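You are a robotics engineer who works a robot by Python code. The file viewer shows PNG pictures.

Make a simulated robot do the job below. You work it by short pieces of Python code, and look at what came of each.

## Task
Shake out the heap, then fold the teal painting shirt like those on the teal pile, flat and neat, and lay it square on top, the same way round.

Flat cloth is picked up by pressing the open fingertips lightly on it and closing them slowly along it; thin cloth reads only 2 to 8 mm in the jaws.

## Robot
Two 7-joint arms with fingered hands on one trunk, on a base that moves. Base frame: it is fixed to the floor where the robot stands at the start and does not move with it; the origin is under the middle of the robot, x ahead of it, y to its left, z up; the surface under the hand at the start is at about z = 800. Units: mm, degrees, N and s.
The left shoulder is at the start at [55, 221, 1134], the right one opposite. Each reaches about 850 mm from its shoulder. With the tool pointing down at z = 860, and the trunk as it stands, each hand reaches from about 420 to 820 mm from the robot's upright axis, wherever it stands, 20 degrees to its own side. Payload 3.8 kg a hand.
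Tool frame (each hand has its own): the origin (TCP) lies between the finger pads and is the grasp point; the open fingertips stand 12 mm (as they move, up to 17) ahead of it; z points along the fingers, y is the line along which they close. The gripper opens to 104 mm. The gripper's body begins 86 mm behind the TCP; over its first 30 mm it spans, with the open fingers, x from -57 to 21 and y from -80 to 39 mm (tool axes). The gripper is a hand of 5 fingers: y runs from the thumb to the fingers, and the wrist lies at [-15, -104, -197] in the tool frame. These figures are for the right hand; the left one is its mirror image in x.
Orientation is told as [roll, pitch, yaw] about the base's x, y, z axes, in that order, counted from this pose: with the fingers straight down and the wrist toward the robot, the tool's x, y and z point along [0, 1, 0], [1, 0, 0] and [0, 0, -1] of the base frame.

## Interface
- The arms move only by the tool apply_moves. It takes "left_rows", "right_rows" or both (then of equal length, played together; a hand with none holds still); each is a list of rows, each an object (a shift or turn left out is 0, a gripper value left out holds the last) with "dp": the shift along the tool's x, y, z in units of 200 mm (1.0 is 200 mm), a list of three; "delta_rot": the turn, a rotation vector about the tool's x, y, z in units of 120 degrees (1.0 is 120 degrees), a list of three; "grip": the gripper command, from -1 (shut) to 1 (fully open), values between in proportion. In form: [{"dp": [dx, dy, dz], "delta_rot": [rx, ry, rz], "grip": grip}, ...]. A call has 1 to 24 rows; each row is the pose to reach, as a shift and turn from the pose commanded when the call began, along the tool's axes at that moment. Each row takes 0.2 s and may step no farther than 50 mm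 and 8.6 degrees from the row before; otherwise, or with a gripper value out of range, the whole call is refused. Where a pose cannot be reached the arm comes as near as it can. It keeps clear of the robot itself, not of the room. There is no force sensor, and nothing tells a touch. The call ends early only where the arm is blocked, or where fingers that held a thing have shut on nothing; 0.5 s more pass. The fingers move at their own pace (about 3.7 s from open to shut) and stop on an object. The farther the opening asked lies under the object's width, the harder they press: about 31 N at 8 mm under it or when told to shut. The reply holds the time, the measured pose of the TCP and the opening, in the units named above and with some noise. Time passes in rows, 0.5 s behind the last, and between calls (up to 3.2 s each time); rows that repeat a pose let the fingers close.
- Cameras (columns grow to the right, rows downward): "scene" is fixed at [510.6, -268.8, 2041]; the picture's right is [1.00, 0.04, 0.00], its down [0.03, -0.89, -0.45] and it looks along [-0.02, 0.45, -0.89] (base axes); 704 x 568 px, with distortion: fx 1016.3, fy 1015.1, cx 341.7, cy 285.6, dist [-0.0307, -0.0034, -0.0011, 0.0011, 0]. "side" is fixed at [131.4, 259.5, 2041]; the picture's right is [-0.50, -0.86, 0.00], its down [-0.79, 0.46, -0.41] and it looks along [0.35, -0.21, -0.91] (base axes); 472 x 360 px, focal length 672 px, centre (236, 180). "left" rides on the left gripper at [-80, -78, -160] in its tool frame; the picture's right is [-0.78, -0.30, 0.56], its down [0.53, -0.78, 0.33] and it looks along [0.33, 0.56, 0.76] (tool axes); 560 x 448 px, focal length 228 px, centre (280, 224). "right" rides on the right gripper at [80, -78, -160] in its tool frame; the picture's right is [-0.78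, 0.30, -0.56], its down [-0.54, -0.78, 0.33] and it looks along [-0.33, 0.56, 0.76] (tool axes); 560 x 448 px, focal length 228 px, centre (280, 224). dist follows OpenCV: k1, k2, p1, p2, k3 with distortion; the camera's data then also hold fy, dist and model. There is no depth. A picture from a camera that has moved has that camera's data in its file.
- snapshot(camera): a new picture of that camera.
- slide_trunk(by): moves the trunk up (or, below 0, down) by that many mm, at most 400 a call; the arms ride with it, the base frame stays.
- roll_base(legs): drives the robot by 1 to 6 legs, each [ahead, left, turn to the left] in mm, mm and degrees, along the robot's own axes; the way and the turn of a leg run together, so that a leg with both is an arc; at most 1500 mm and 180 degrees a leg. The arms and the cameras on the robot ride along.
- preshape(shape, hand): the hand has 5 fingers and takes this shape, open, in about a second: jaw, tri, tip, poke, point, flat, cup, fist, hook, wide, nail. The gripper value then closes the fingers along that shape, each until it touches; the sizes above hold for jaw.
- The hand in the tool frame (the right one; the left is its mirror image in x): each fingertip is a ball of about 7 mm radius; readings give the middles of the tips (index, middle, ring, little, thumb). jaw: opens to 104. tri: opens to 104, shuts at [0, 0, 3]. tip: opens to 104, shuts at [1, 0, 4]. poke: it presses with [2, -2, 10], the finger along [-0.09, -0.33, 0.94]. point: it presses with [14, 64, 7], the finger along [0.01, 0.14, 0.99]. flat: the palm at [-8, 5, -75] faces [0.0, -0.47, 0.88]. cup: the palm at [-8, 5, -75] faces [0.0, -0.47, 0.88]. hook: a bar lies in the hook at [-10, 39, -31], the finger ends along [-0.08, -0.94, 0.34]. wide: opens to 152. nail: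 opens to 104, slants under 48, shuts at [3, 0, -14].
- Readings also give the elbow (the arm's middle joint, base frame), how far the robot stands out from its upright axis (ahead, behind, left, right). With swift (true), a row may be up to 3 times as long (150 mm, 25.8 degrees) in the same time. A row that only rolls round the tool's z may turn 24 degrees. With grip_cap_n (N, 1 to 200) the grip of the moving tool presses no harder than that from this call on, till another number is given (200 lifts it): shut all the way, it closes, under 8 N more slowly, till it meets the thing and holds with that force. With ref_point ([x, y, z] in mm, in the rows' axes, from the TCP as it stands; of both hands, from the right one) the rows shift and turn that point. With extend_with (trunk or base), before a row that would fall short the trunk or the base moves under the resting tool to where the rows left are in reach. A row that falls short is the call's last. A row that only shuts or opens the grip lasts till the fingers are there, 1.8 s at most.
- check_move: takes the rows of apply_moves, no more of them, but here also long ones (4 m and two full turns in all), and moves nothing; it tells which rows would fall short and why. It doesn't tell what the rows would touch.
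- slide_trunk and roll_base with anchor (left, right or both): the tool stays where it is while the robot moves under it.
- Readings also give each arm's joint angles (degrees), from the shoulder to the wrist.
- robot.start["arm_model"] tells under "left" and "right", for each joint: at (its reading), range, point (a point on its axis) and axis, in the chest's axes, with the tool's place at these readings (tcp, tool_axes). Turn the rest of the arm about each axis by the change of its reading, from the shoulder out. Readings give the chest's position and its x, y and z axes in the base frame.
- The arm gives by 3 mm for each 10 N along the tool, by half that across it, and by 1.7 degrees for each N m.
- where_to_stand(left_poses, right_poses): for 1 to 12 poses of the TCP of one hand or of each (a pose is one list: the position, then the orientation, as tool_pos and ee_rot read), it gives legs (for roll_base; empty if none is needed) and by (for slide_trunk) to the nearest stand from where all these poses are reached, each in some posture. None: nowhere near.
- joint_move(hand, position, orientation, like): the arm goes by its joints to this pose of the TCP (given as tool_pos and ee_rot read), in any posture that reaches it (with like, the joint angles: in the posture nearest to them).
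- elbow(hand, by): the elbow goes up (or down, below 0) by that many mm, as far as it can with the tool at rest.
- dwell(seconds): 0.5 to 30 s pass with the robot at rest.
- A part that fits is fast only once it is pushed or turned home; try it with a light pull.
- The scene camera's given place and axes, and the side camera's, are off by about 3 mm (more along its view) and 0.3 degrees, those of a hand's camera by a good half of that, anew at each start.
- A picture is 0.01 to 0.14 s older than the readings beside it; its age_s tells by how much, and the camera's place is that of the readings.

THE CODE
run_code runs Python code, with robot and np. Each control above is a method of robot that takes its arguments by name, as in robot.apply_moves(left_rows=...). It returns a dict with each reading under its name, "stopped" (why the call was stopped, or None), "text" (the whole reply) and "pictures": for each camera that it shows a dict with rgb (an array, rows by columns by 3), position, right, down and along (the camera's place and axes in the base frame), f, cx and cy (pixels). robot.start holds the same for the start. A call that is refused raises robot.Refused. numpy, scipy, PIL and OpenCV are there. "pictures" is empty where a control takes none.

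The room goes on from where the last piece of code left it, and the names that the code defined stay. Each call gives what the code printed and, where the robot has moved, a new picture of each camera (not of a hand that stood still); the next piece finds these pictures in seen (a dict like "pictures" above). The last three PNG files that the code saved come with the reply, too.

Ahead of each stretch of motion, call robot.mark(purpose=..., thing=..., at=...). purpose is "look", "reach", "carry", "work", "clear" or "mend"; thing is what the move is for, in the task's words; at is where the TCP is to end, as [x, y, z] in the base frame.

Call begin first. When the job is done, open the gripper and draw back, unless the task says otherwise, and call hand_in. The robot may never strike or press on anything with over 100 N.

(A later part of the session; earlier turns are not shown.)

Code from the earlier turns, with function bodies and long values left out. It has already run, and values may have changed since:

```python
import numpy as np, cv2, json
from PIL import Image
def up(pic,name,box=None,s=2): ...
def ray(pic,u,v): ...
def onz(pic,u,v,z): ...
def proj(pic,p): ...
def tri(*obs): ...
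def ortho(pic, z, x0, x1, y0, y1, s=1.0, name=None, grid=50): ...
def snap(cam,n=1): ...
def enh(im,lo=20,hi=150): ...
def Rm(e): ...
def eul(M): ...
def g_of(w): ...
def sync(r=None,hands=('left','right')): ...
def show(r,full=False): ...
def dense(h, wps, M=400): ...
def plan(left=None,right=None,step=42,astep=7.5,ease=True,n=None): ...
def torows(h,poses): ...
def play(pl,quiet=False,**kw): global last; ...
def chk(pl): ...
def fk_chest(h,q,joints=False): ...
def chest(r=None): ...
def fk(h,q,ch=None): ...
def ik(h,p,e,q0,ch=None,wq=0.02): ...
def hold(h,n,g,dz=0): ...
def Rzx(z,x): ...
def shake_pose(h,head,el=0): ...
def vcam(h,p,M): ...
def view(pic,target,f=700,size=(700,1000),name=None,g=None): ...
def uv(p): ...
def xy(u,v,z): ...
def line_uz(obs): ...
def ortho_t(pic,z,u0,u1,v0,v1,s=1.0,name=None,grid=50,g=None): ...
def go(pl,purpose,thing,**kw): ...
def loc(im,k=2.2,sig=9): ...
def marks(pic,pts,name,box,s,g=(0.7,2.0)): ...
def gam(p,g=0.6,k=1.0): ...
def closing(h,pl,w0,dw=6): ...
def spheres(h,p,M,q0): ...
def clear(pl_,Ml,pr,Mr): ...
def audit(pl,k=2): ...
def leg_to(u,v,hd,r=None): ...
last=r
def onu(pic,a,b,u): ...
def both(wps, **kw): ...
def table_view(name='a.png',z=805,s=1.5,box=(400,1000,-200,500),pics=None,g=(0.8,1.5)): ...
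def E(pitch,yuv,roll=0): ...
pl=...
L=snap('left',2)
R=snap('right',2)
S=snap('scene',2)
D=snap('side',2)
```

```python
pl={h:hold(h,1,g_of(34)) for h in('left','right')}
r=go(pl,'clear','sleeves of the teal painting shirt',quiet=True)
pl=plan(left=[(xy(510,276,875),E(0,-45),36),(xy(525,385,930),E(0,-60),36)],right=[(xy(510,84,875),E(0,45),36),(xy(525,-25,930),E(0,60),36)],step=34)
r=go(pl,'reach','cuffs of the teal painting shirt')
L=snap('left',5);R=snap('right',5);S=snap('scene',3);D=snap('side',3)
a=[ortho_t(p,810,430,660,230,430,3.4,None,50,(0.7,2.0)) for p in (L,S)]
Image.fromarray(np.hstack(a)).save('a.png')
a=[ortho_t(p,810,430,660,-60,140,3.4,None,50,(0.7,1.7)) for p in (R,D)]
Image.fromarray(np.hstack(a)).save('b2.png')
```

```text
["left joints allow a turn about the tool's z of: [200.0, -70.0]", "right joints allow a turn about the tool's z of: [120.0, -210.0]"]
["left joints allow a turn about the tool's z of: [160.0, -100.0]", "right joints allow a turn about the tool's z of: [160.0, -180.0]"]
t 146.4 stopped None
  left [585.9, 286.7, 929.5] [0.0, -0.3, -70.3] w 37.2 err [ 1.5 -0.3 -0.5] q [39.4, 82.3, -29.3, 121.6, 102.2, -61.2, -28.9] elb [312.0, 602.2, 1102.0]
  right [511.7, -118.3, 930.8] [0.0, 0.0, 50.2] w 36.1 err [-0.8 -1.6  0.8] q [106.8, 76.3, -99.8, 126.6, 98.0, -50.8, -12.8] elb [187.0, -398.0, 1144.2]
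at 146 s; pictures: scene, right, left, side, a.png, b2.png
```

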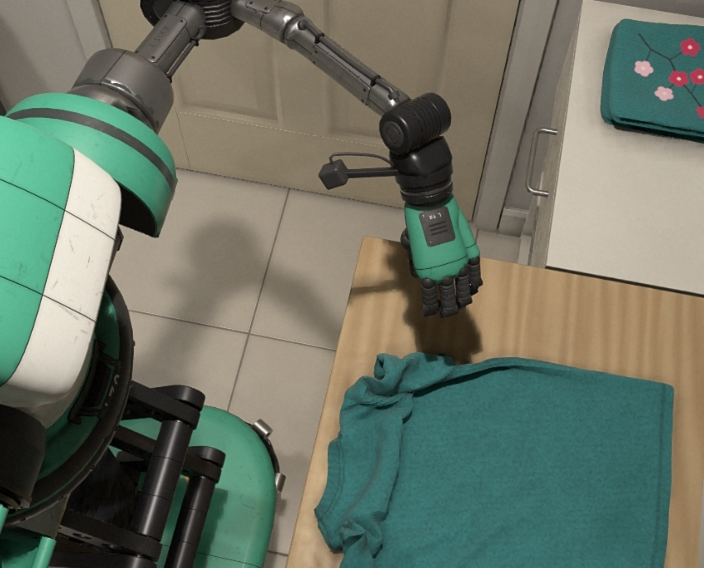

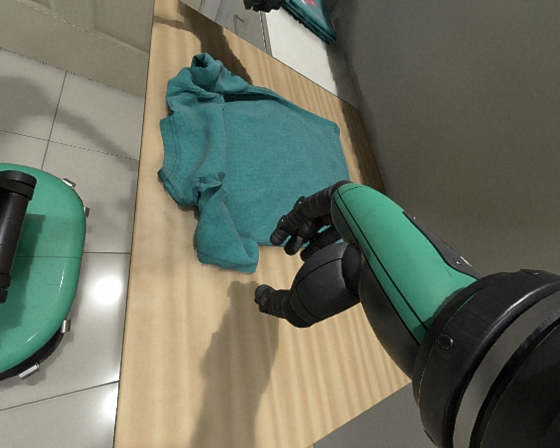

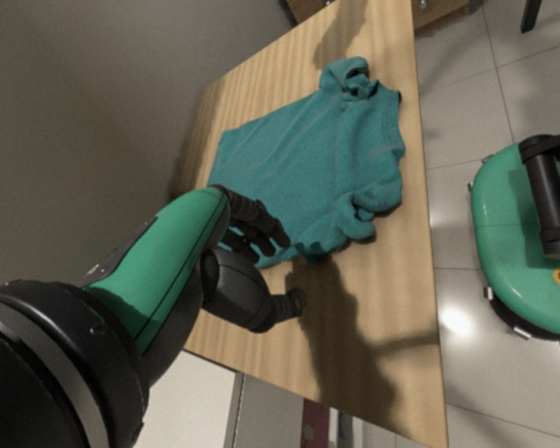

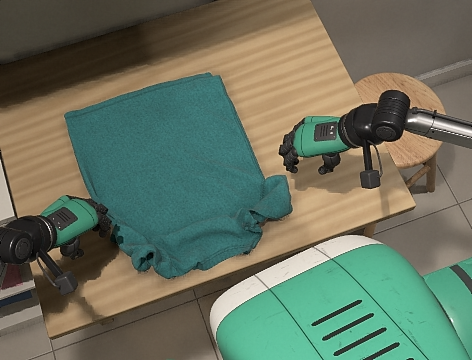

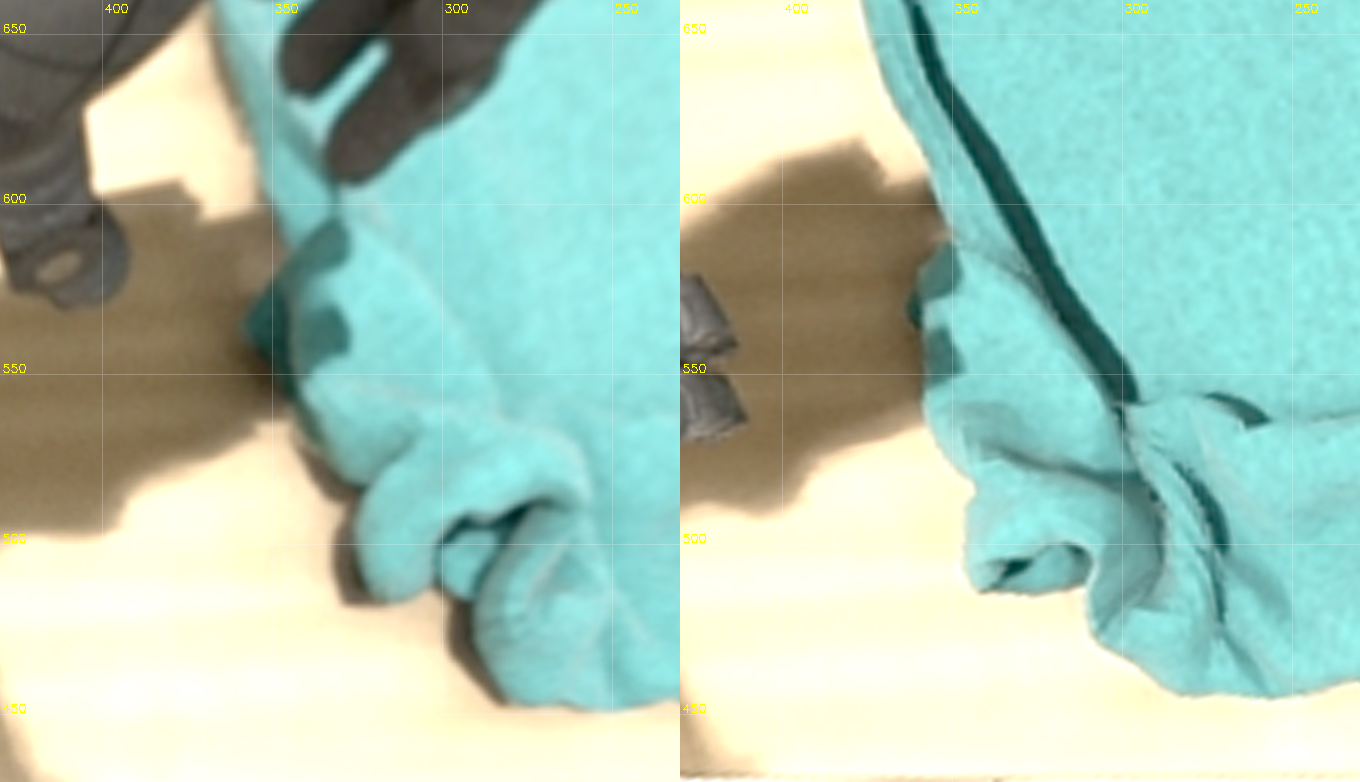

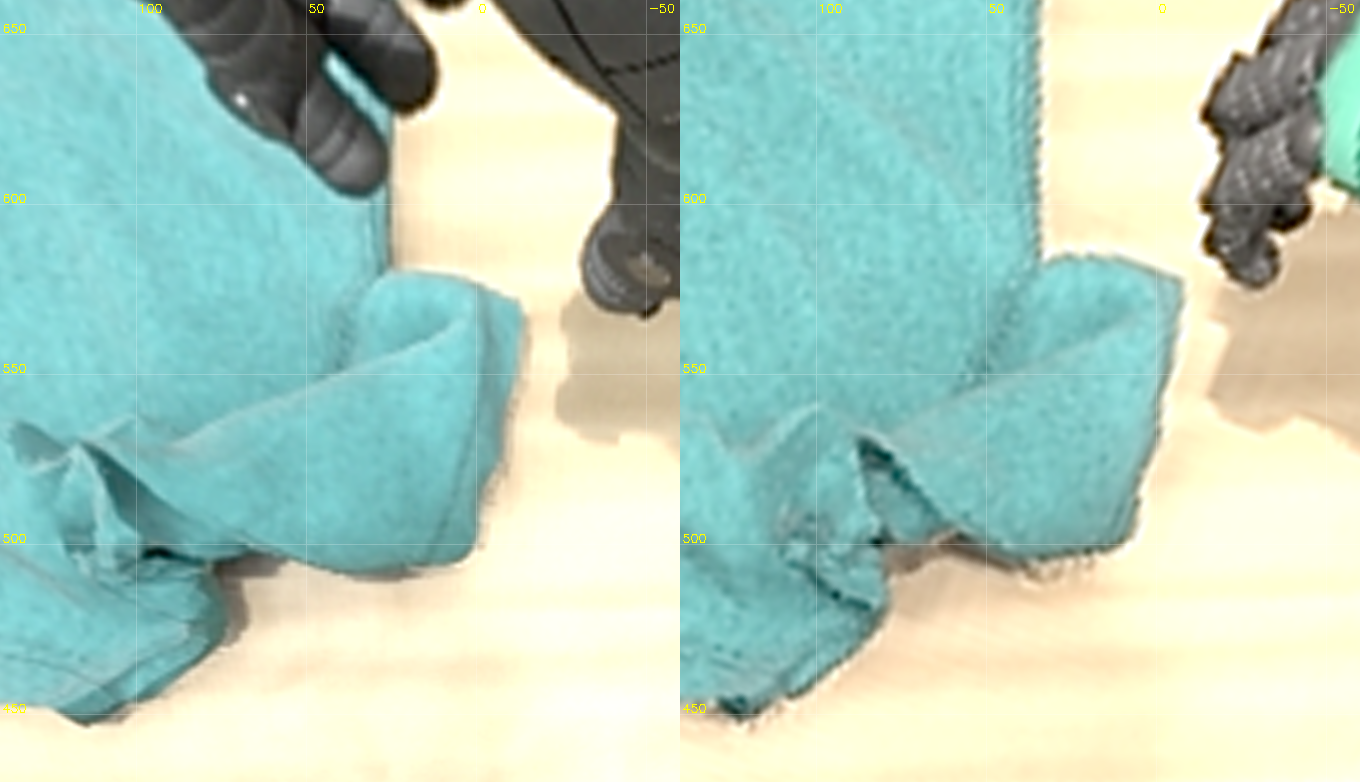

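```python
L=snap('left',10);R=snap('right',10);S=snap('scene',8);D=snap('side',6);L2,R2,S2,D2=L,R,S,D
up(enh(L['rgb'],30,125),'a.png',(290,160,410,280),8)
Image.fromarray(np.hstack([enh(S['rgb'],40,130)[335:435,360:460],enh(R['rgb'],40,125)[35:135,160:260]])).resize((1800,900),Image.BICUBIC).save('b.png')
up(enh(D['rgb'],40,135),'c.png',(100,210,200,290),9)
```

```text
at 146 s; pictures: a.png, b.png, c.png
```

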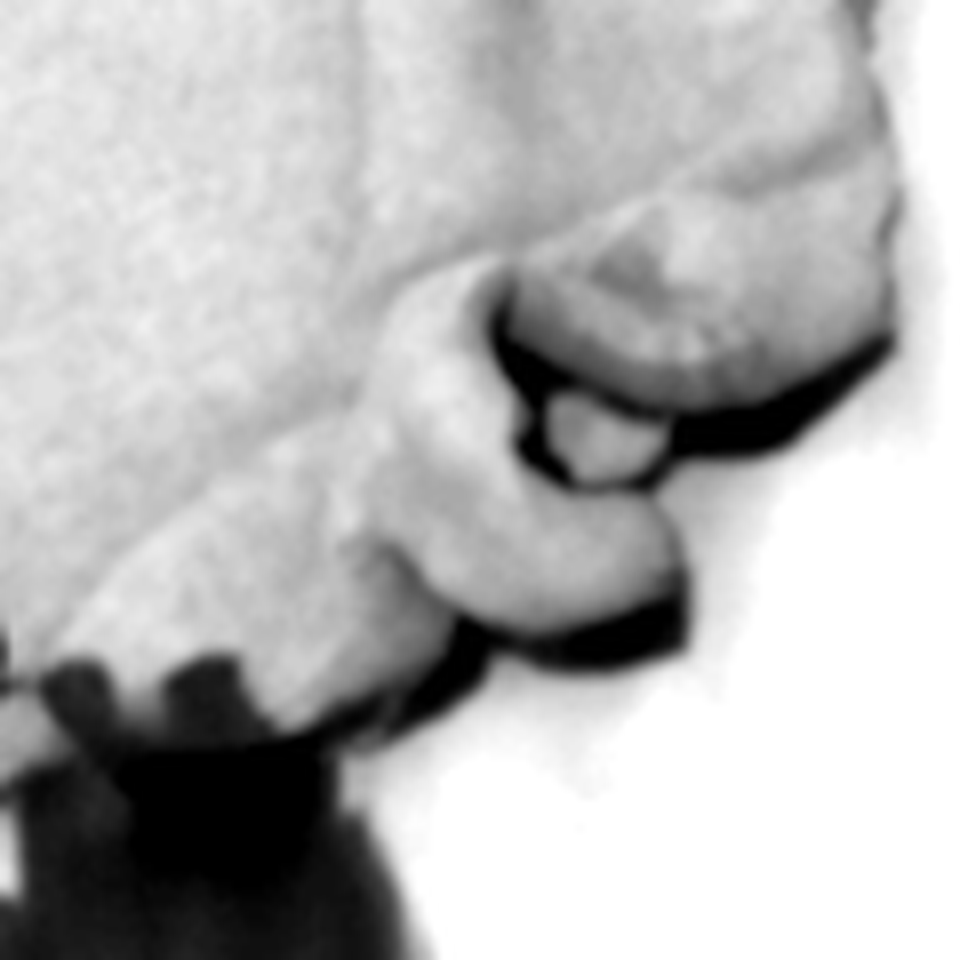

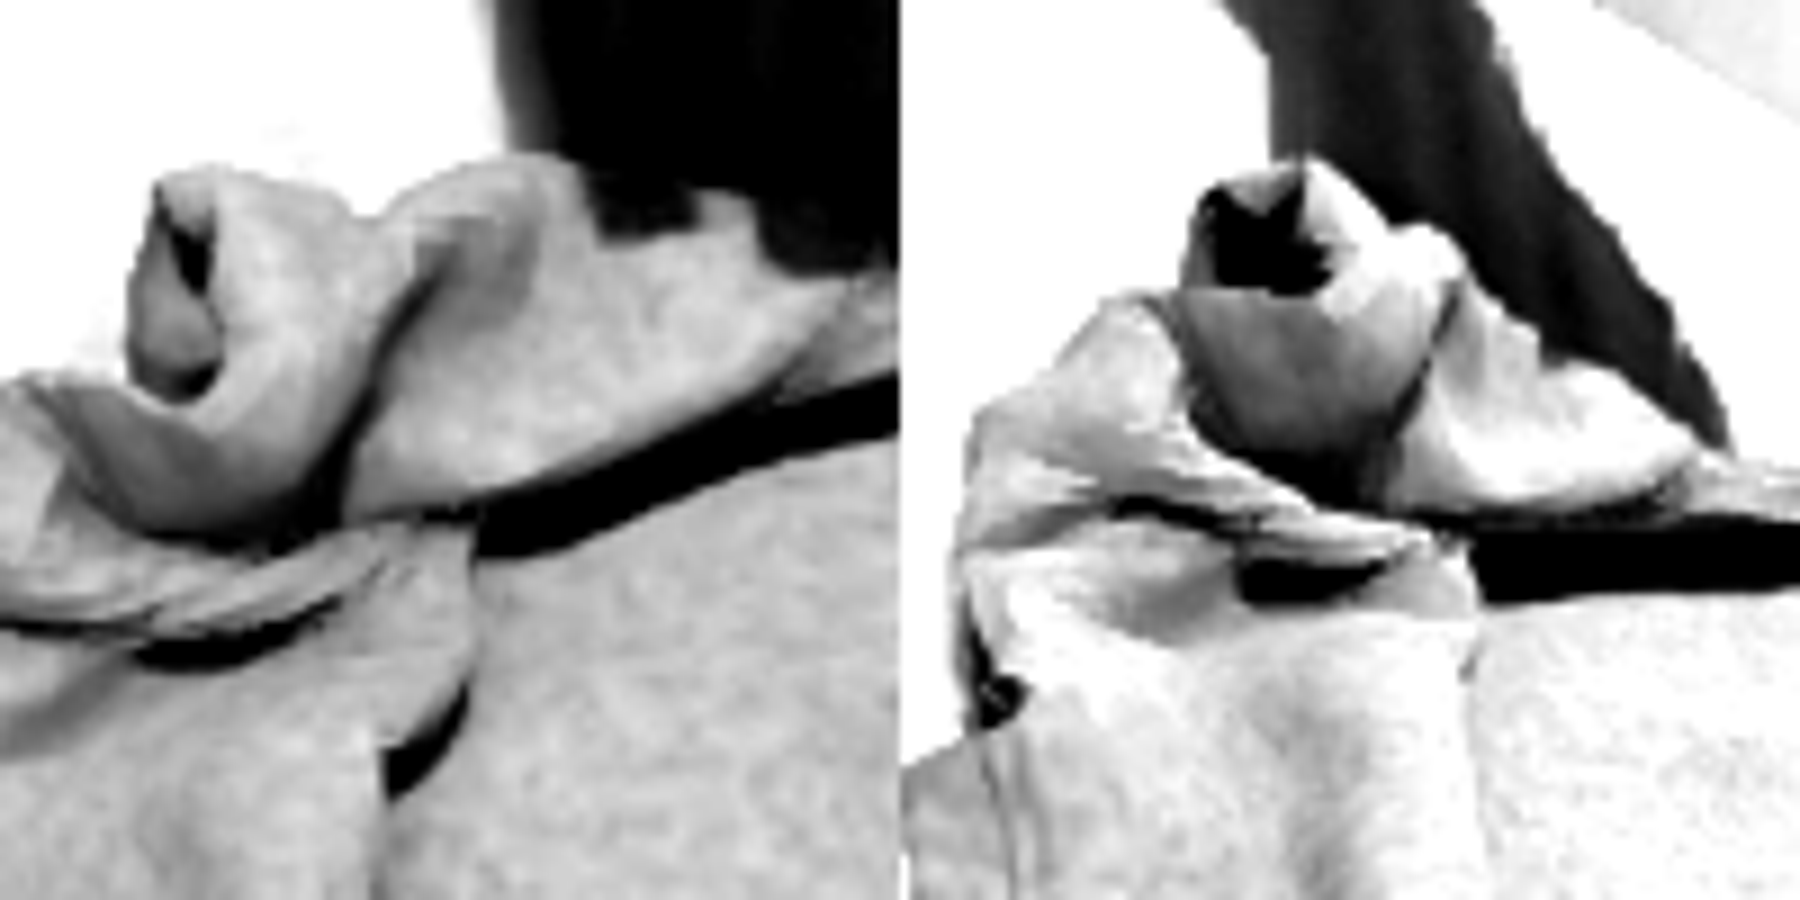

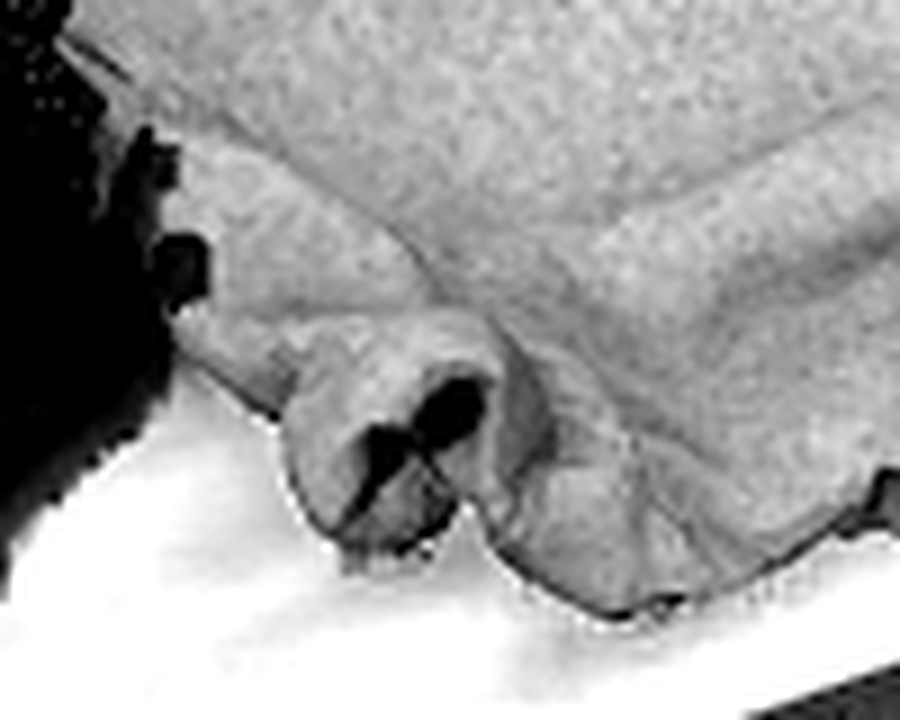

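```python
gl=xy(499,321,811);gr=xy(513,11,809)
pl=plan(left=[(gl+[0,0,55],E(0,-72),34),(gl,E(0,-72),34)],right=[(gr+[0,0,50],E(0,76),34),(gr,E(0,76),34)],step=24)
for h in pl: closing(h,pl,34)
r=go(pl,'reach','cuffs of the teal painting shirt')
if r: print(r['left_fingertips'],r['right_fingertips'])
L=snap('left',1);L=snap('left',2);R=snap('right',2)
Image.fromarray(np.hstack([gam(L,0.7,2)[150:370,200:420],gam(R,0.7,1.8)[150:370,140:360]])).resize((1440,720),Image.LANCZOS).save('a.png')
```

```text
["left joints allow a turn about the tool's z of: [170.0, -110.0]", "right joints allow a turn about the tool's z of: [160.0, -170.0]"]
t 150.3 stopped None
  left [548.6, 227.0, 813.5] [0.3, -0.5, -82.2] w 11.2 err [ 1.  -1.5  2.5] q [32.3, 69.4, -39.3, 121.6, 87.3, -56.1, -36.3] elb [328.0, 578.0, 1033.2]
  right [505.0, -80.6, 809.7] [0.1, 0.3, 65.9] w 9.5 err [-2.  -1.5  0.7] q [94.4, 65.4, -107.3, 118.8, 96.8, -38.9, -31.5] elb [240.1, -384.0, 1113.0]
[[-4.9, 14.0, 4.1], [12.0, 11.0, 2.9], [27.9, 8.4, 0.1], [43.4, 10.3, -12.0], [-1.7, -1.0, -2.3]] [[0.7, 14.7, 4.2], [-11.8, 8.8, 2.0], [-27.7, 8.4, 0.5], [-41.9, 10.5, -11.9], [2.2, 1.2, -2.1]]
at 151 s; pictures: scene, right, left, side, a.png
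```

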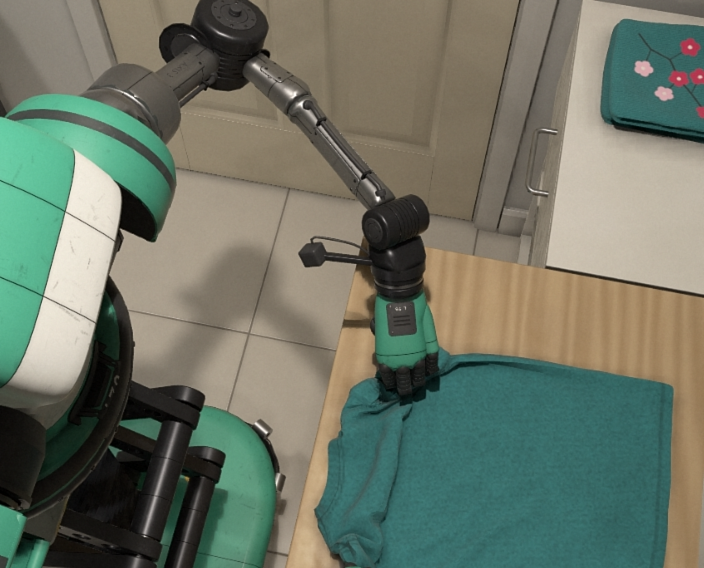

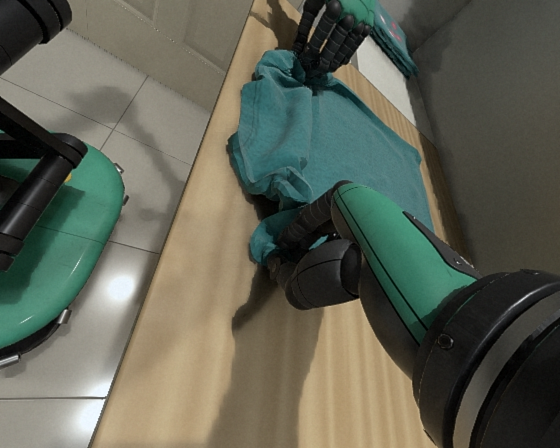

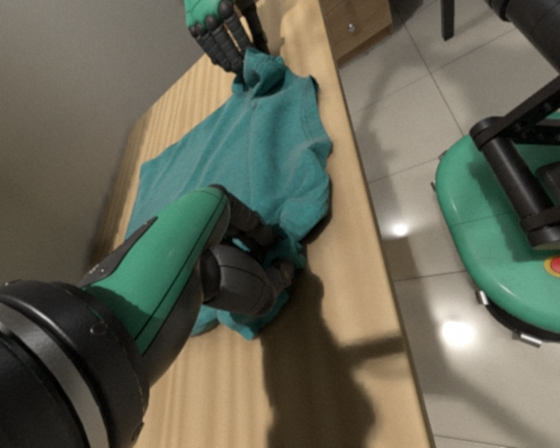

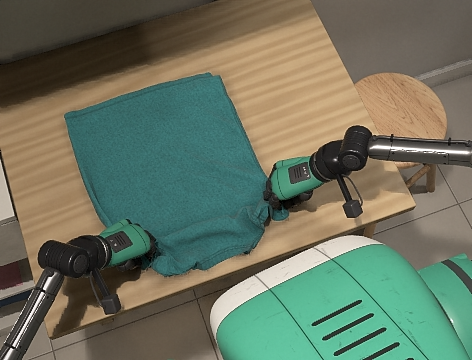

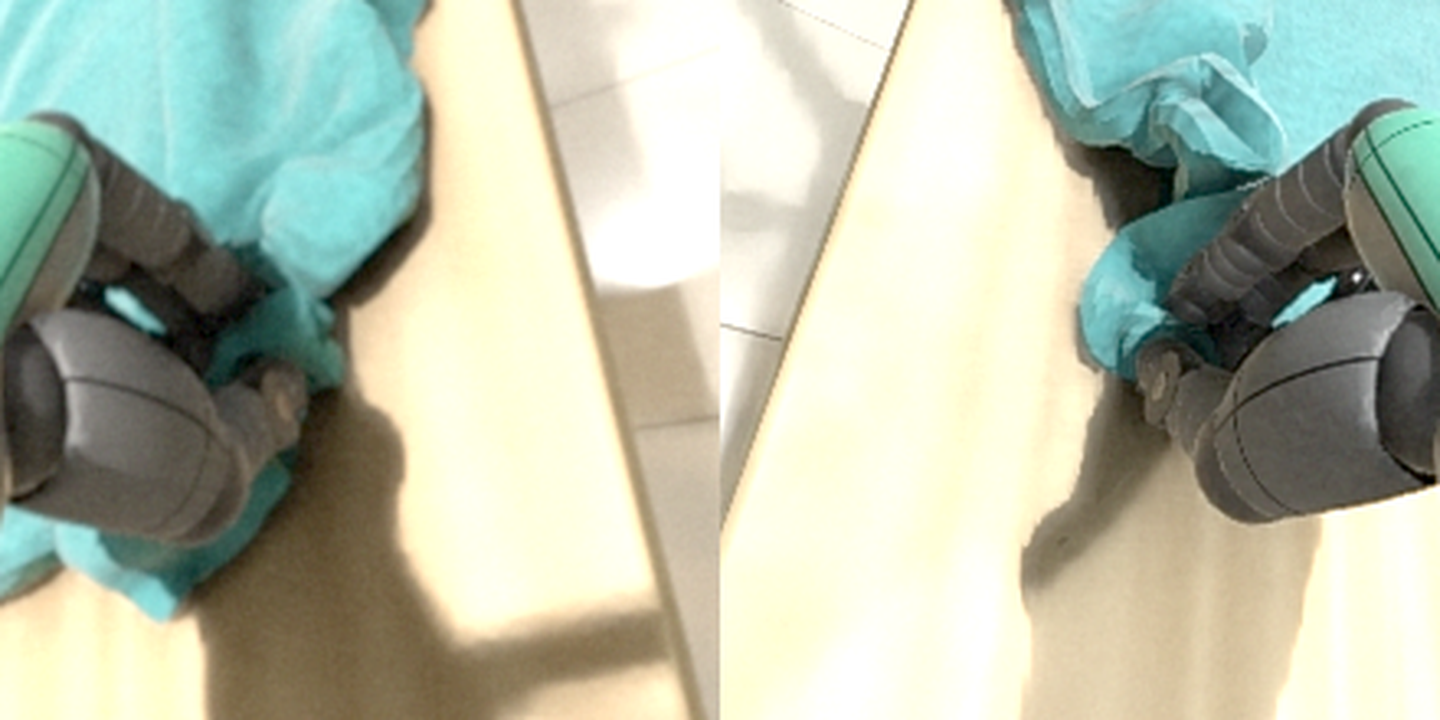

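```python
pl=plan(left=[(xy(502,335,832),E(0,-72),0),(xy(508,396,832),E(0,-66),0)],right=[(xy(515,-2,830),E(0,74),0),(xy(520,-40,830),E(0,68),0)],step=16)
r=go(pl,'work','teal painting shirt: pull the shoulders smooth')
S=snap('scene',1);S=snap('scene',2);D=snap('side',3);table_view('c.png',s=1.3,box=(400,920,-150,520))
```

```text
["left joints allow a turn about the tool's z of: [160.0, -120.0]", "right joints allow a turn about the tool's z of: [160.0, -170.0]"]
t 152.4 stopped None
  left [571.0, 299.1, 831.6] [-0.1, -0.2, -76.4] w 4.8 err [ 1.4 -1.7 -0.4] q [27.5, 82.2, -33.7, 118.3, 101.8, -51.2, -44.6] elb [305.0, 602.9, 1089.2]
  right [504.0, -130.8, 830.2] [0.2, -0.1, 58.2] w 1.7 err [-0.9 -0.2  0.2] q [96.6, 74.6, -106.7, 120.5, 98.9, -40.5, -31.5] elb [195.0, -396.1, 1122.0]
at 153 s; pictures: scene, right, left, side, c.png
```

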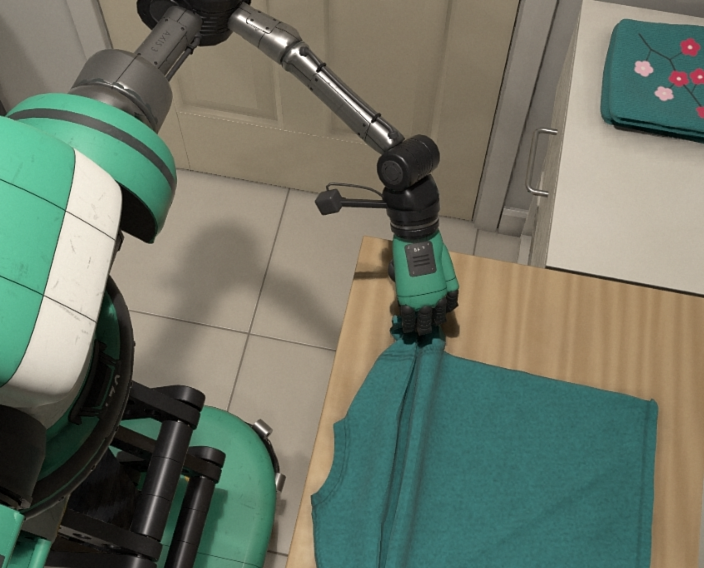

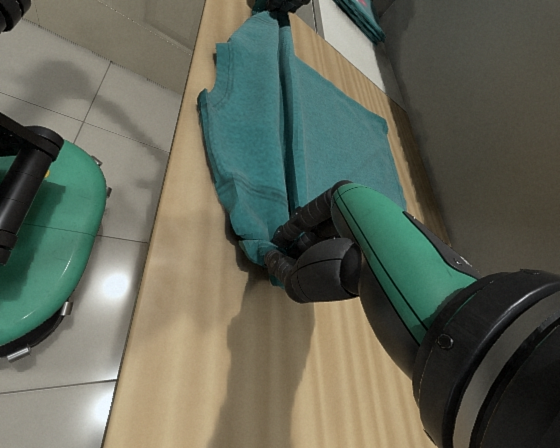

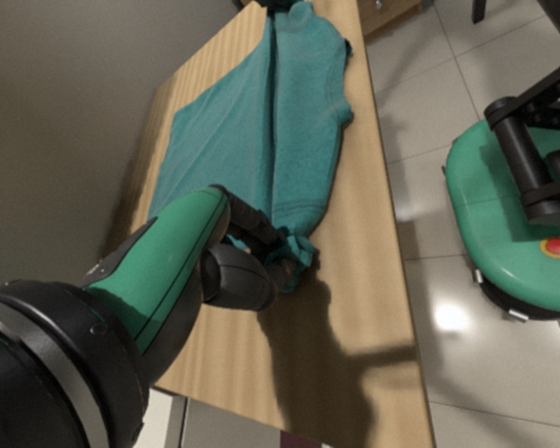

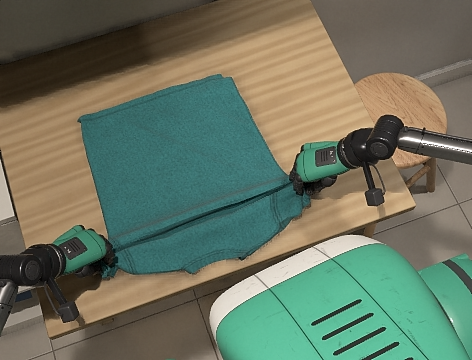

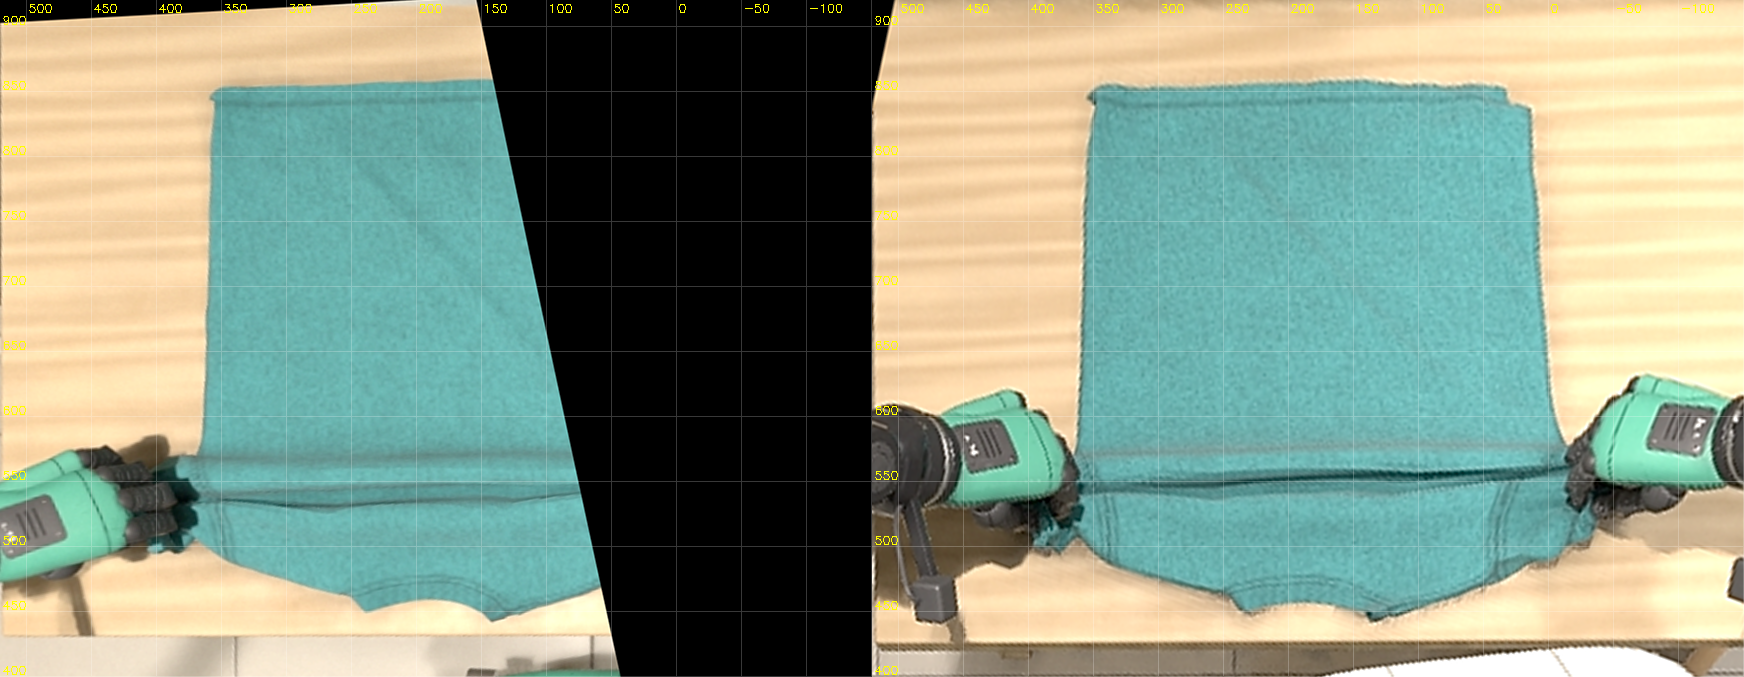

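```python
pl=plan(left=[(xy(512,388,819),E(0,-66),0)],right=[(xy(525,-32,817),E(0,68),0)],step=8)
for h in pl: pl[h].append((pl[h][-1][0],pl[h][-1][1],g_of(32)))
r=go(pl,'clear','sleeves of the teal painting shirt',quiet=True)
pl=plan(left=[(xy(514,390,865),E(0,-64),34),(xy(640,440,945),E(-10,-40),34)],right=[(xy(527,-34,865),E(0,66),34),(xy(640,-80,945),E(-10,40),34)],step=36)
r=go(pl,'reach','hem of the teal painting shirt')
S=snap('scene',4);D=snap('side',5);table_view('c.png',s=1.3,box=(400,920,-150,520))
```

```text
["left joints allow a turn about the tool's z of: [160.0, -120.0]", "right joints allow a turn about the tool's z of: [160.0, -170.0]"]
["left joints allow a turn about the tool's z of: [150.0, -180.0]", "right joints allow a turn about the tool's z of: [160.0, -170.0]"]
t 157.4 stopped None
  left [707.9, 320.5, 944.4] [0.1, -9.9, -50.3] w 34.6 err [ 0.7 -0.4 -0.6] q [45.1, 72.2, -29.6, 103.7, 93.5, -56.4, -21.6] elb [342.0, 583.1, 1066.1]
  right [615.3, -191.7, 945.1] [0.0, -9.7, 30.3] w 33.8 err [-0.8 -0.7  0.1] q [107.8, 73.7, -101.8, 110.9, 95.0, -39.4, -5.2] elb [200.2, -394.9, 1145.1]
at 157 s; pictures: scene, right, left, side, c.png
```

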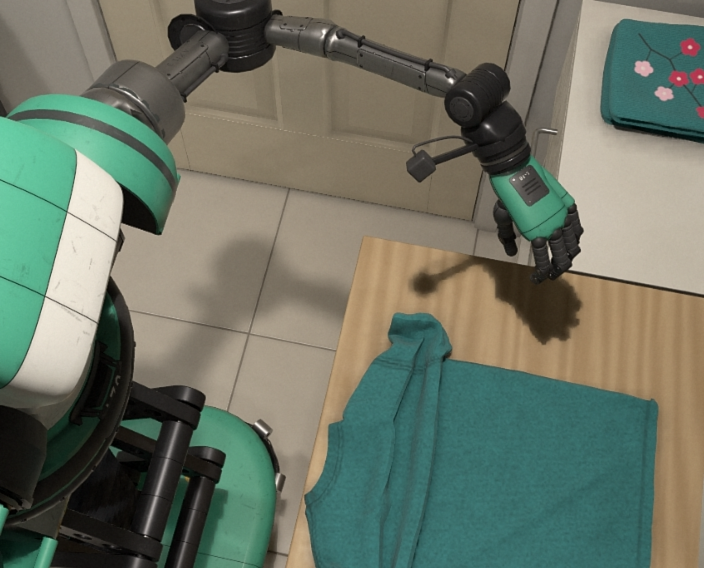

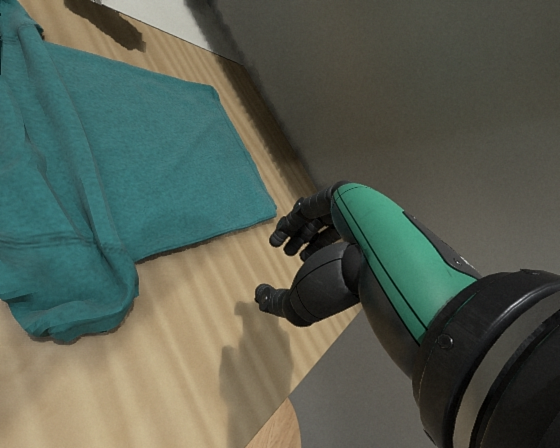

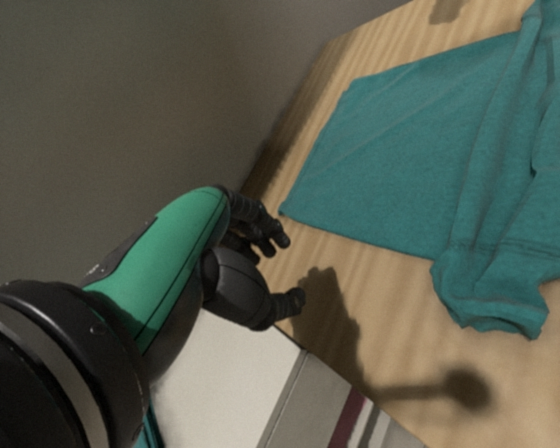

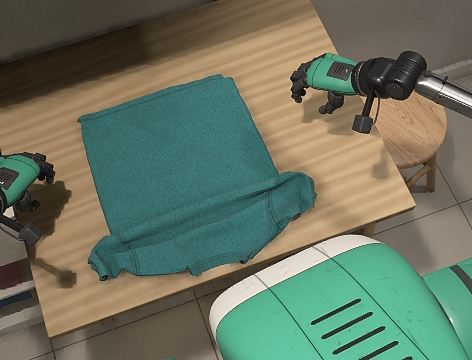

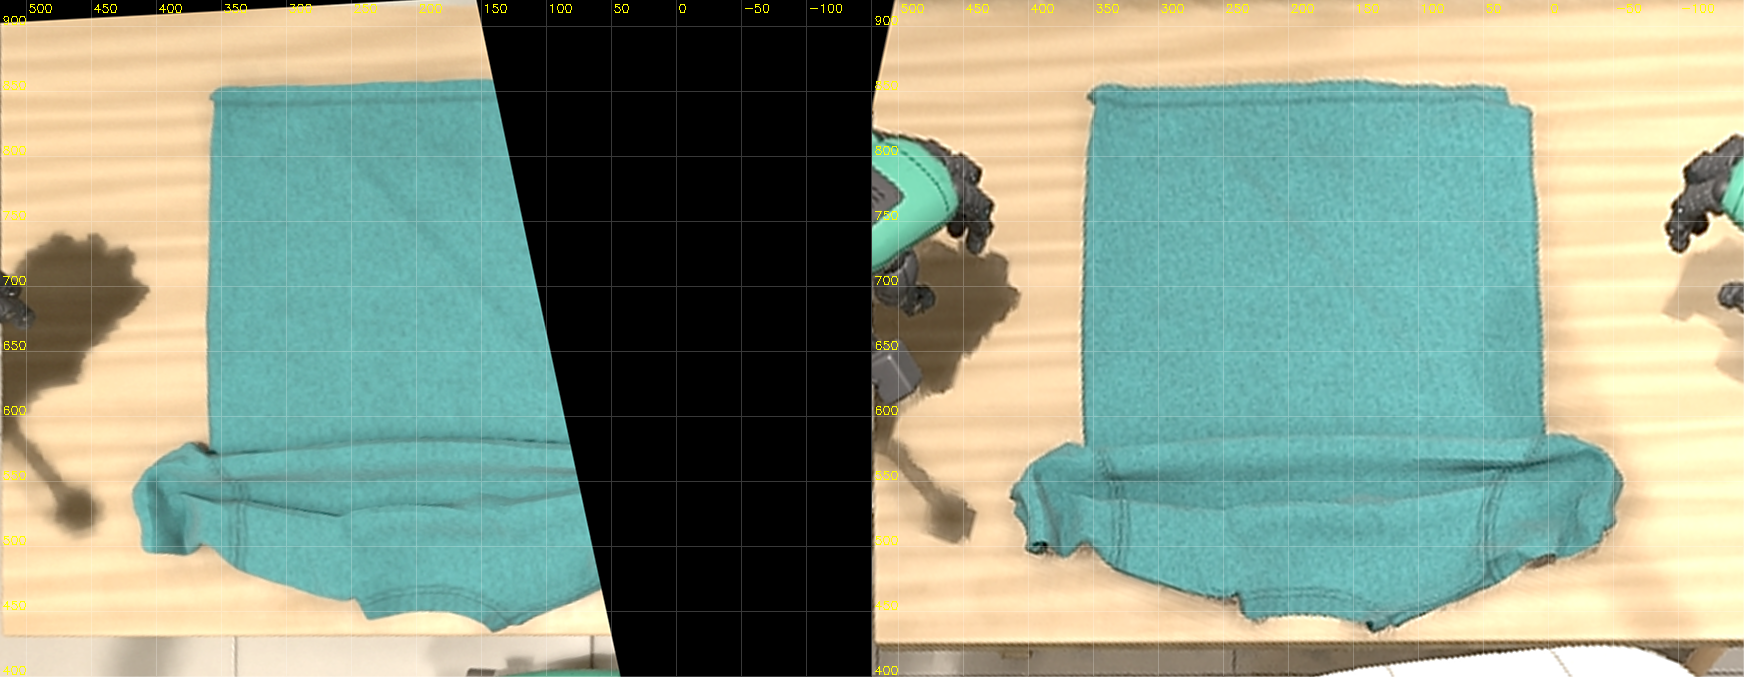

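```python
L=snap('left',4);R=snap('right',4)
a=[ortho_t(L,803,760,900,280,420,4,None,20,(0.7,1.8)),ortho_t(R,803,760,900,-50,90,4,None,20,(0.7,1.8))]
Image.fromarray(np.hstack(a)).save('a.png')
for yw,pt in((50,-12),(40,-12),(45,-18)):
    print(yw,pt,ik('left',xy(826,338,810),E(pt,-yw),np.array(last['left_joint angles'])),ik('right',xy(820,24,810),E(pt,yw),np.array(last['right_joint angles'])))
for yw,pt in((25,-30),(15,-25)):
    print(yw,pt,ik('left',xy(895,340,830),E(pt,-yw),np.array(last['left_joint angles'])),ik('right',xy(890,24,830),E(pt,yw),np.array(last['right_joint angles'])))
```

```text
50 -12 (array([ 74.3,  17.7, -40.5,  25.1,  87.8, -57.3, -66.6]), 0.1) (array([ 81.4,  22.4, -81.9,  39.9, 116.6, -40.8, -53.1]), 0.1)
40 -12 (array([ 67.6,  24.8, -44.9,  43.9,  81.4, -48.9, -44.7]), 0.0) (array([ 84.4,  27.3, -91.2,  51.6, 107.2, -29.7, -29.6]), 0.0)
45 -18 (array([ 65.8,  24. , -39.3,  40.6,  89.6, -50. , -59.4]), 0.0) (array([ 78.2,  28.4, -81.1,  50.5, 114.9, -30.5, -47.7]), 0.0)
25 -30 (array([ 66.4,  18.4, -37.2,  35. ,  87.3, -27. , -52.3]), 0.1) (array([ 80.4,  21.8, -88.6,  43.2, 100.5,  -7.1, -19.3]), 0.1)
15 -25 (array([ 66.2,  20.1, -43.9,  43.1,  54.1, -25.8,  -9.4]), 0.0) (array([ 79.4,  20.5, -83.1,  47. ,  42.4, -19.2,  38.4]), 0.1)
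at 157 s; pictures: a.png
```

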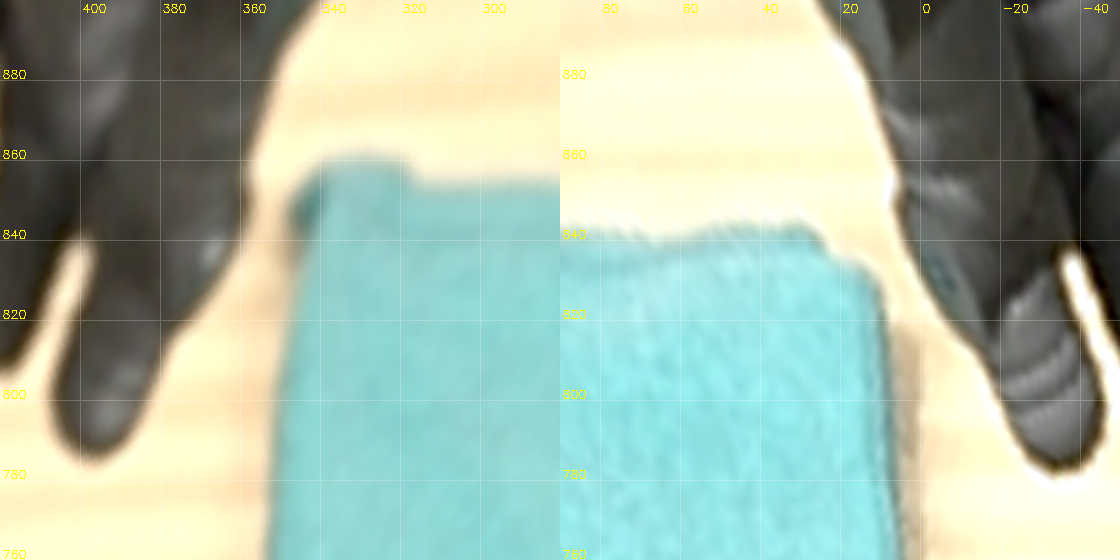

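```python
gl=xy(820,341,811);gr=xy(810,17,809.5)
pl=plan(left=[(gl+[-12,4,45],E(-9,-44),34),(gl,E(-9,-44),34)],right=[(gr+[-12,-4,45],E(-9,44),34),(gr,E(-9,44),34)],step=30)
for h in pl: closing(h,pl,34)
r=go(pl,'reach','hem corners of the teal painting shirt')
if r:
    print(r['left_fingertips'],r['right_fingertips'])
    L=snap('left',1);L=snap('left',2);R=snap('right',2)
    Image.fromarray(np.hstack([gam(L,0.7,2)[150:370,200:420],gam(R,0.7,1.8)[150:370,140:360]])).resize((1440,720),Image.LANCZOS).save('a.png')
```

```text
["left joints allow a turn about the tool's z of: [10.0, -110.0]", "right joints allow a turn about the tool's z of: [0.0, -20.0]"]
t 161.9 stopped None
  left [867.8, 190.2, 812.4] [0.1, -9.0, -54.1] w 6.7 err [ 0.7 -1.7  1.4] q [69.6, 22.2, -41.8, 39.2, 79.3, -55.0, -49.8] elb [480.1, 373.9, 1017.1]
  right [798.7, -125.5, 809.0] [0.1, -8.8, 34.1] w 5.3 err [-1.7 -0.2 -0.5] q [84.8, 27.4, -90.8, 50.5, 110.4, -35.3, -35.7] elb [381.1, -260.9, 1067.1]
[[-1.2, 14.5, 4.3], [12.3, 8.3, 3.1], [28.3, 6.3, 1.6], [43.0, 8.7, -11.4], [-0.7, 2.3, -2.9]] [[5.8, 12.4, 3.9], [-11.9, 5.5, 1.7], [-27.5, 5.6, 0.3], [-43.5, 8.8, -13.1], [-0.2, 7.2, -4.9]]
at 162 s; pictures: scene, right, left, side, a.png
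```

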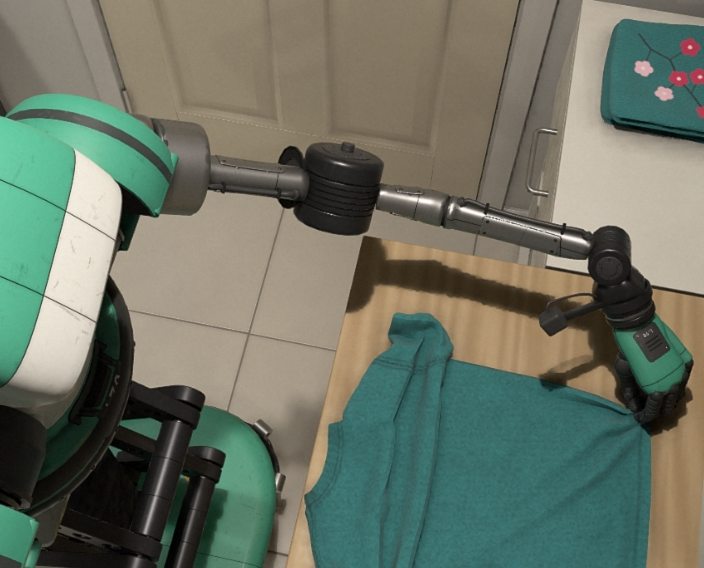

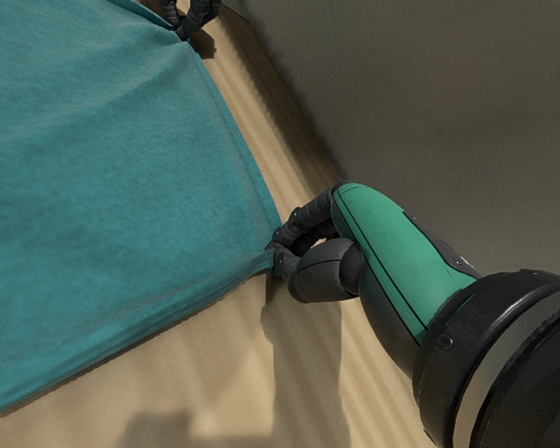

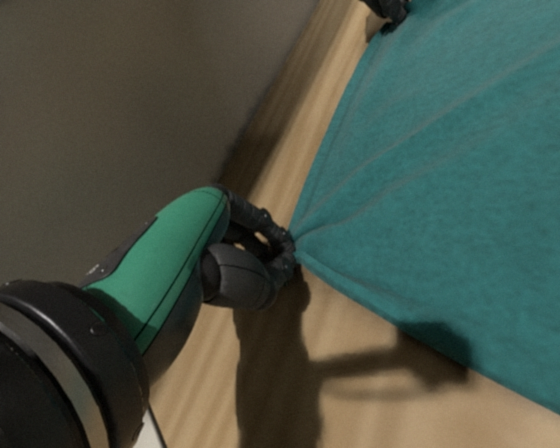

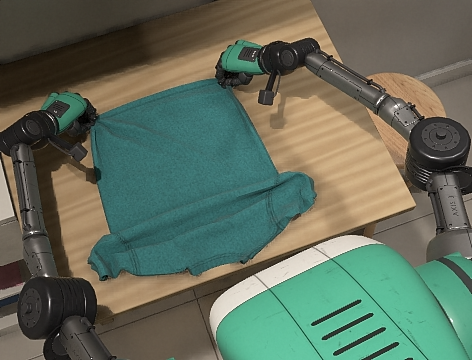

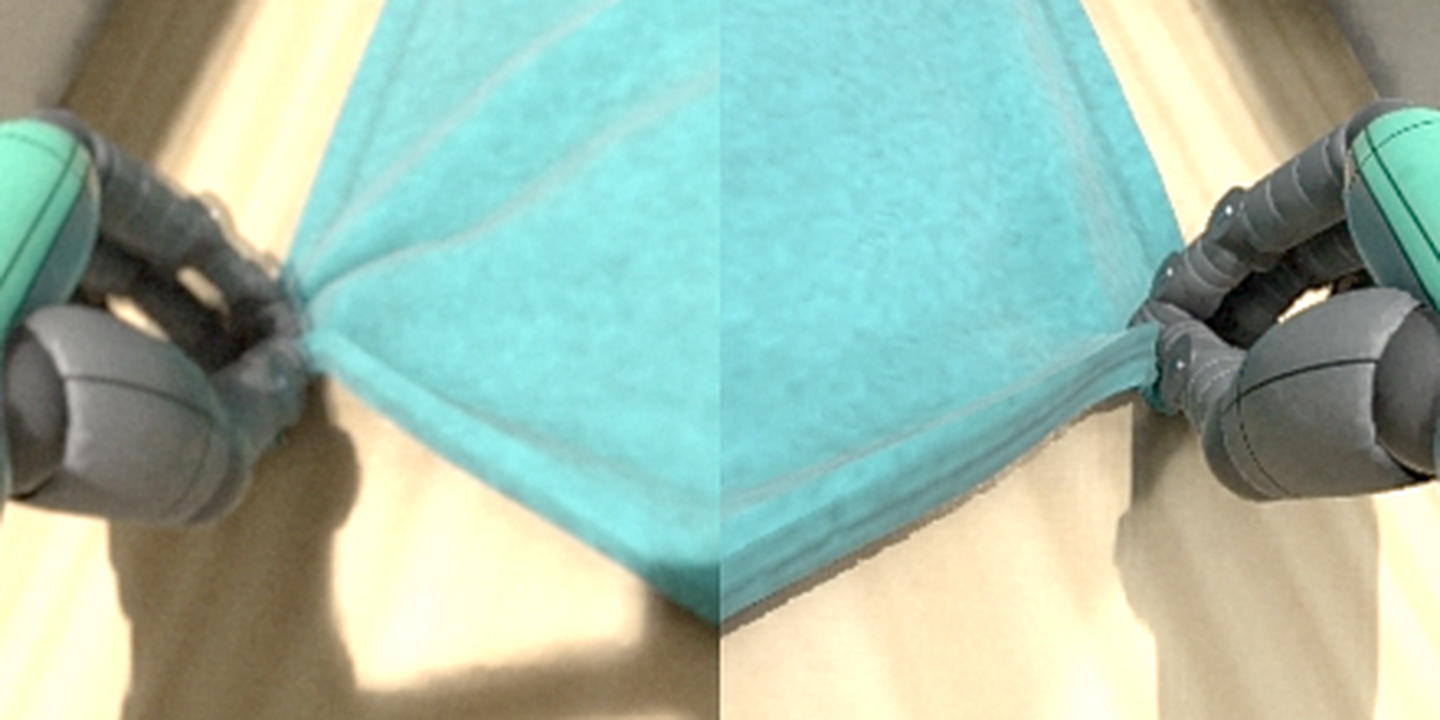

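```python
pl=plan(left=[(xy(835,339,832),E(-17,-38),0),(xy(884,339,836),E(-28,-24),0)],right=[(xy(826,20,831),E(-17,38),0),(xy(877,20,836),E(-28,24),0)],step=14,astep=4)
r=go(pl,'work','teal painting shirt: pull it smooth')
S=snap('scene',1);S=snap('scene',2);D=snap('side',3);table_view('c.png',s=1.3,box=(400,940,-150,520))
```

```text
["left joints allow a turn about the tool's z of: [0.0, 0.0]", "right joints allow a turn about the tool's z of: [0.0, 0.0]"]
t 164.8 stopped None
  left [930.8, 177.7, 835.6] [0.2, -28.1, -34.3] w 0.2 err [ 1.  -1.  -0.4] q [63.9, 21.7, -38.7, 44.1, 75.5, -27.9, -36.9] elb [468.1, 374.9, 992.1]
  right [865.6, -133.8, 834.4] [0.1, -27.5, 14.4] w 0.0 err [-1.3  0.3 -1.6] q [87.6, 25.8, -102.6, 51.7, 72.1, -5.8, 21.5] elb [386.9, -253.9, 1073.1]
at 165 s; pictures: scene, right, left, side, c.png
```

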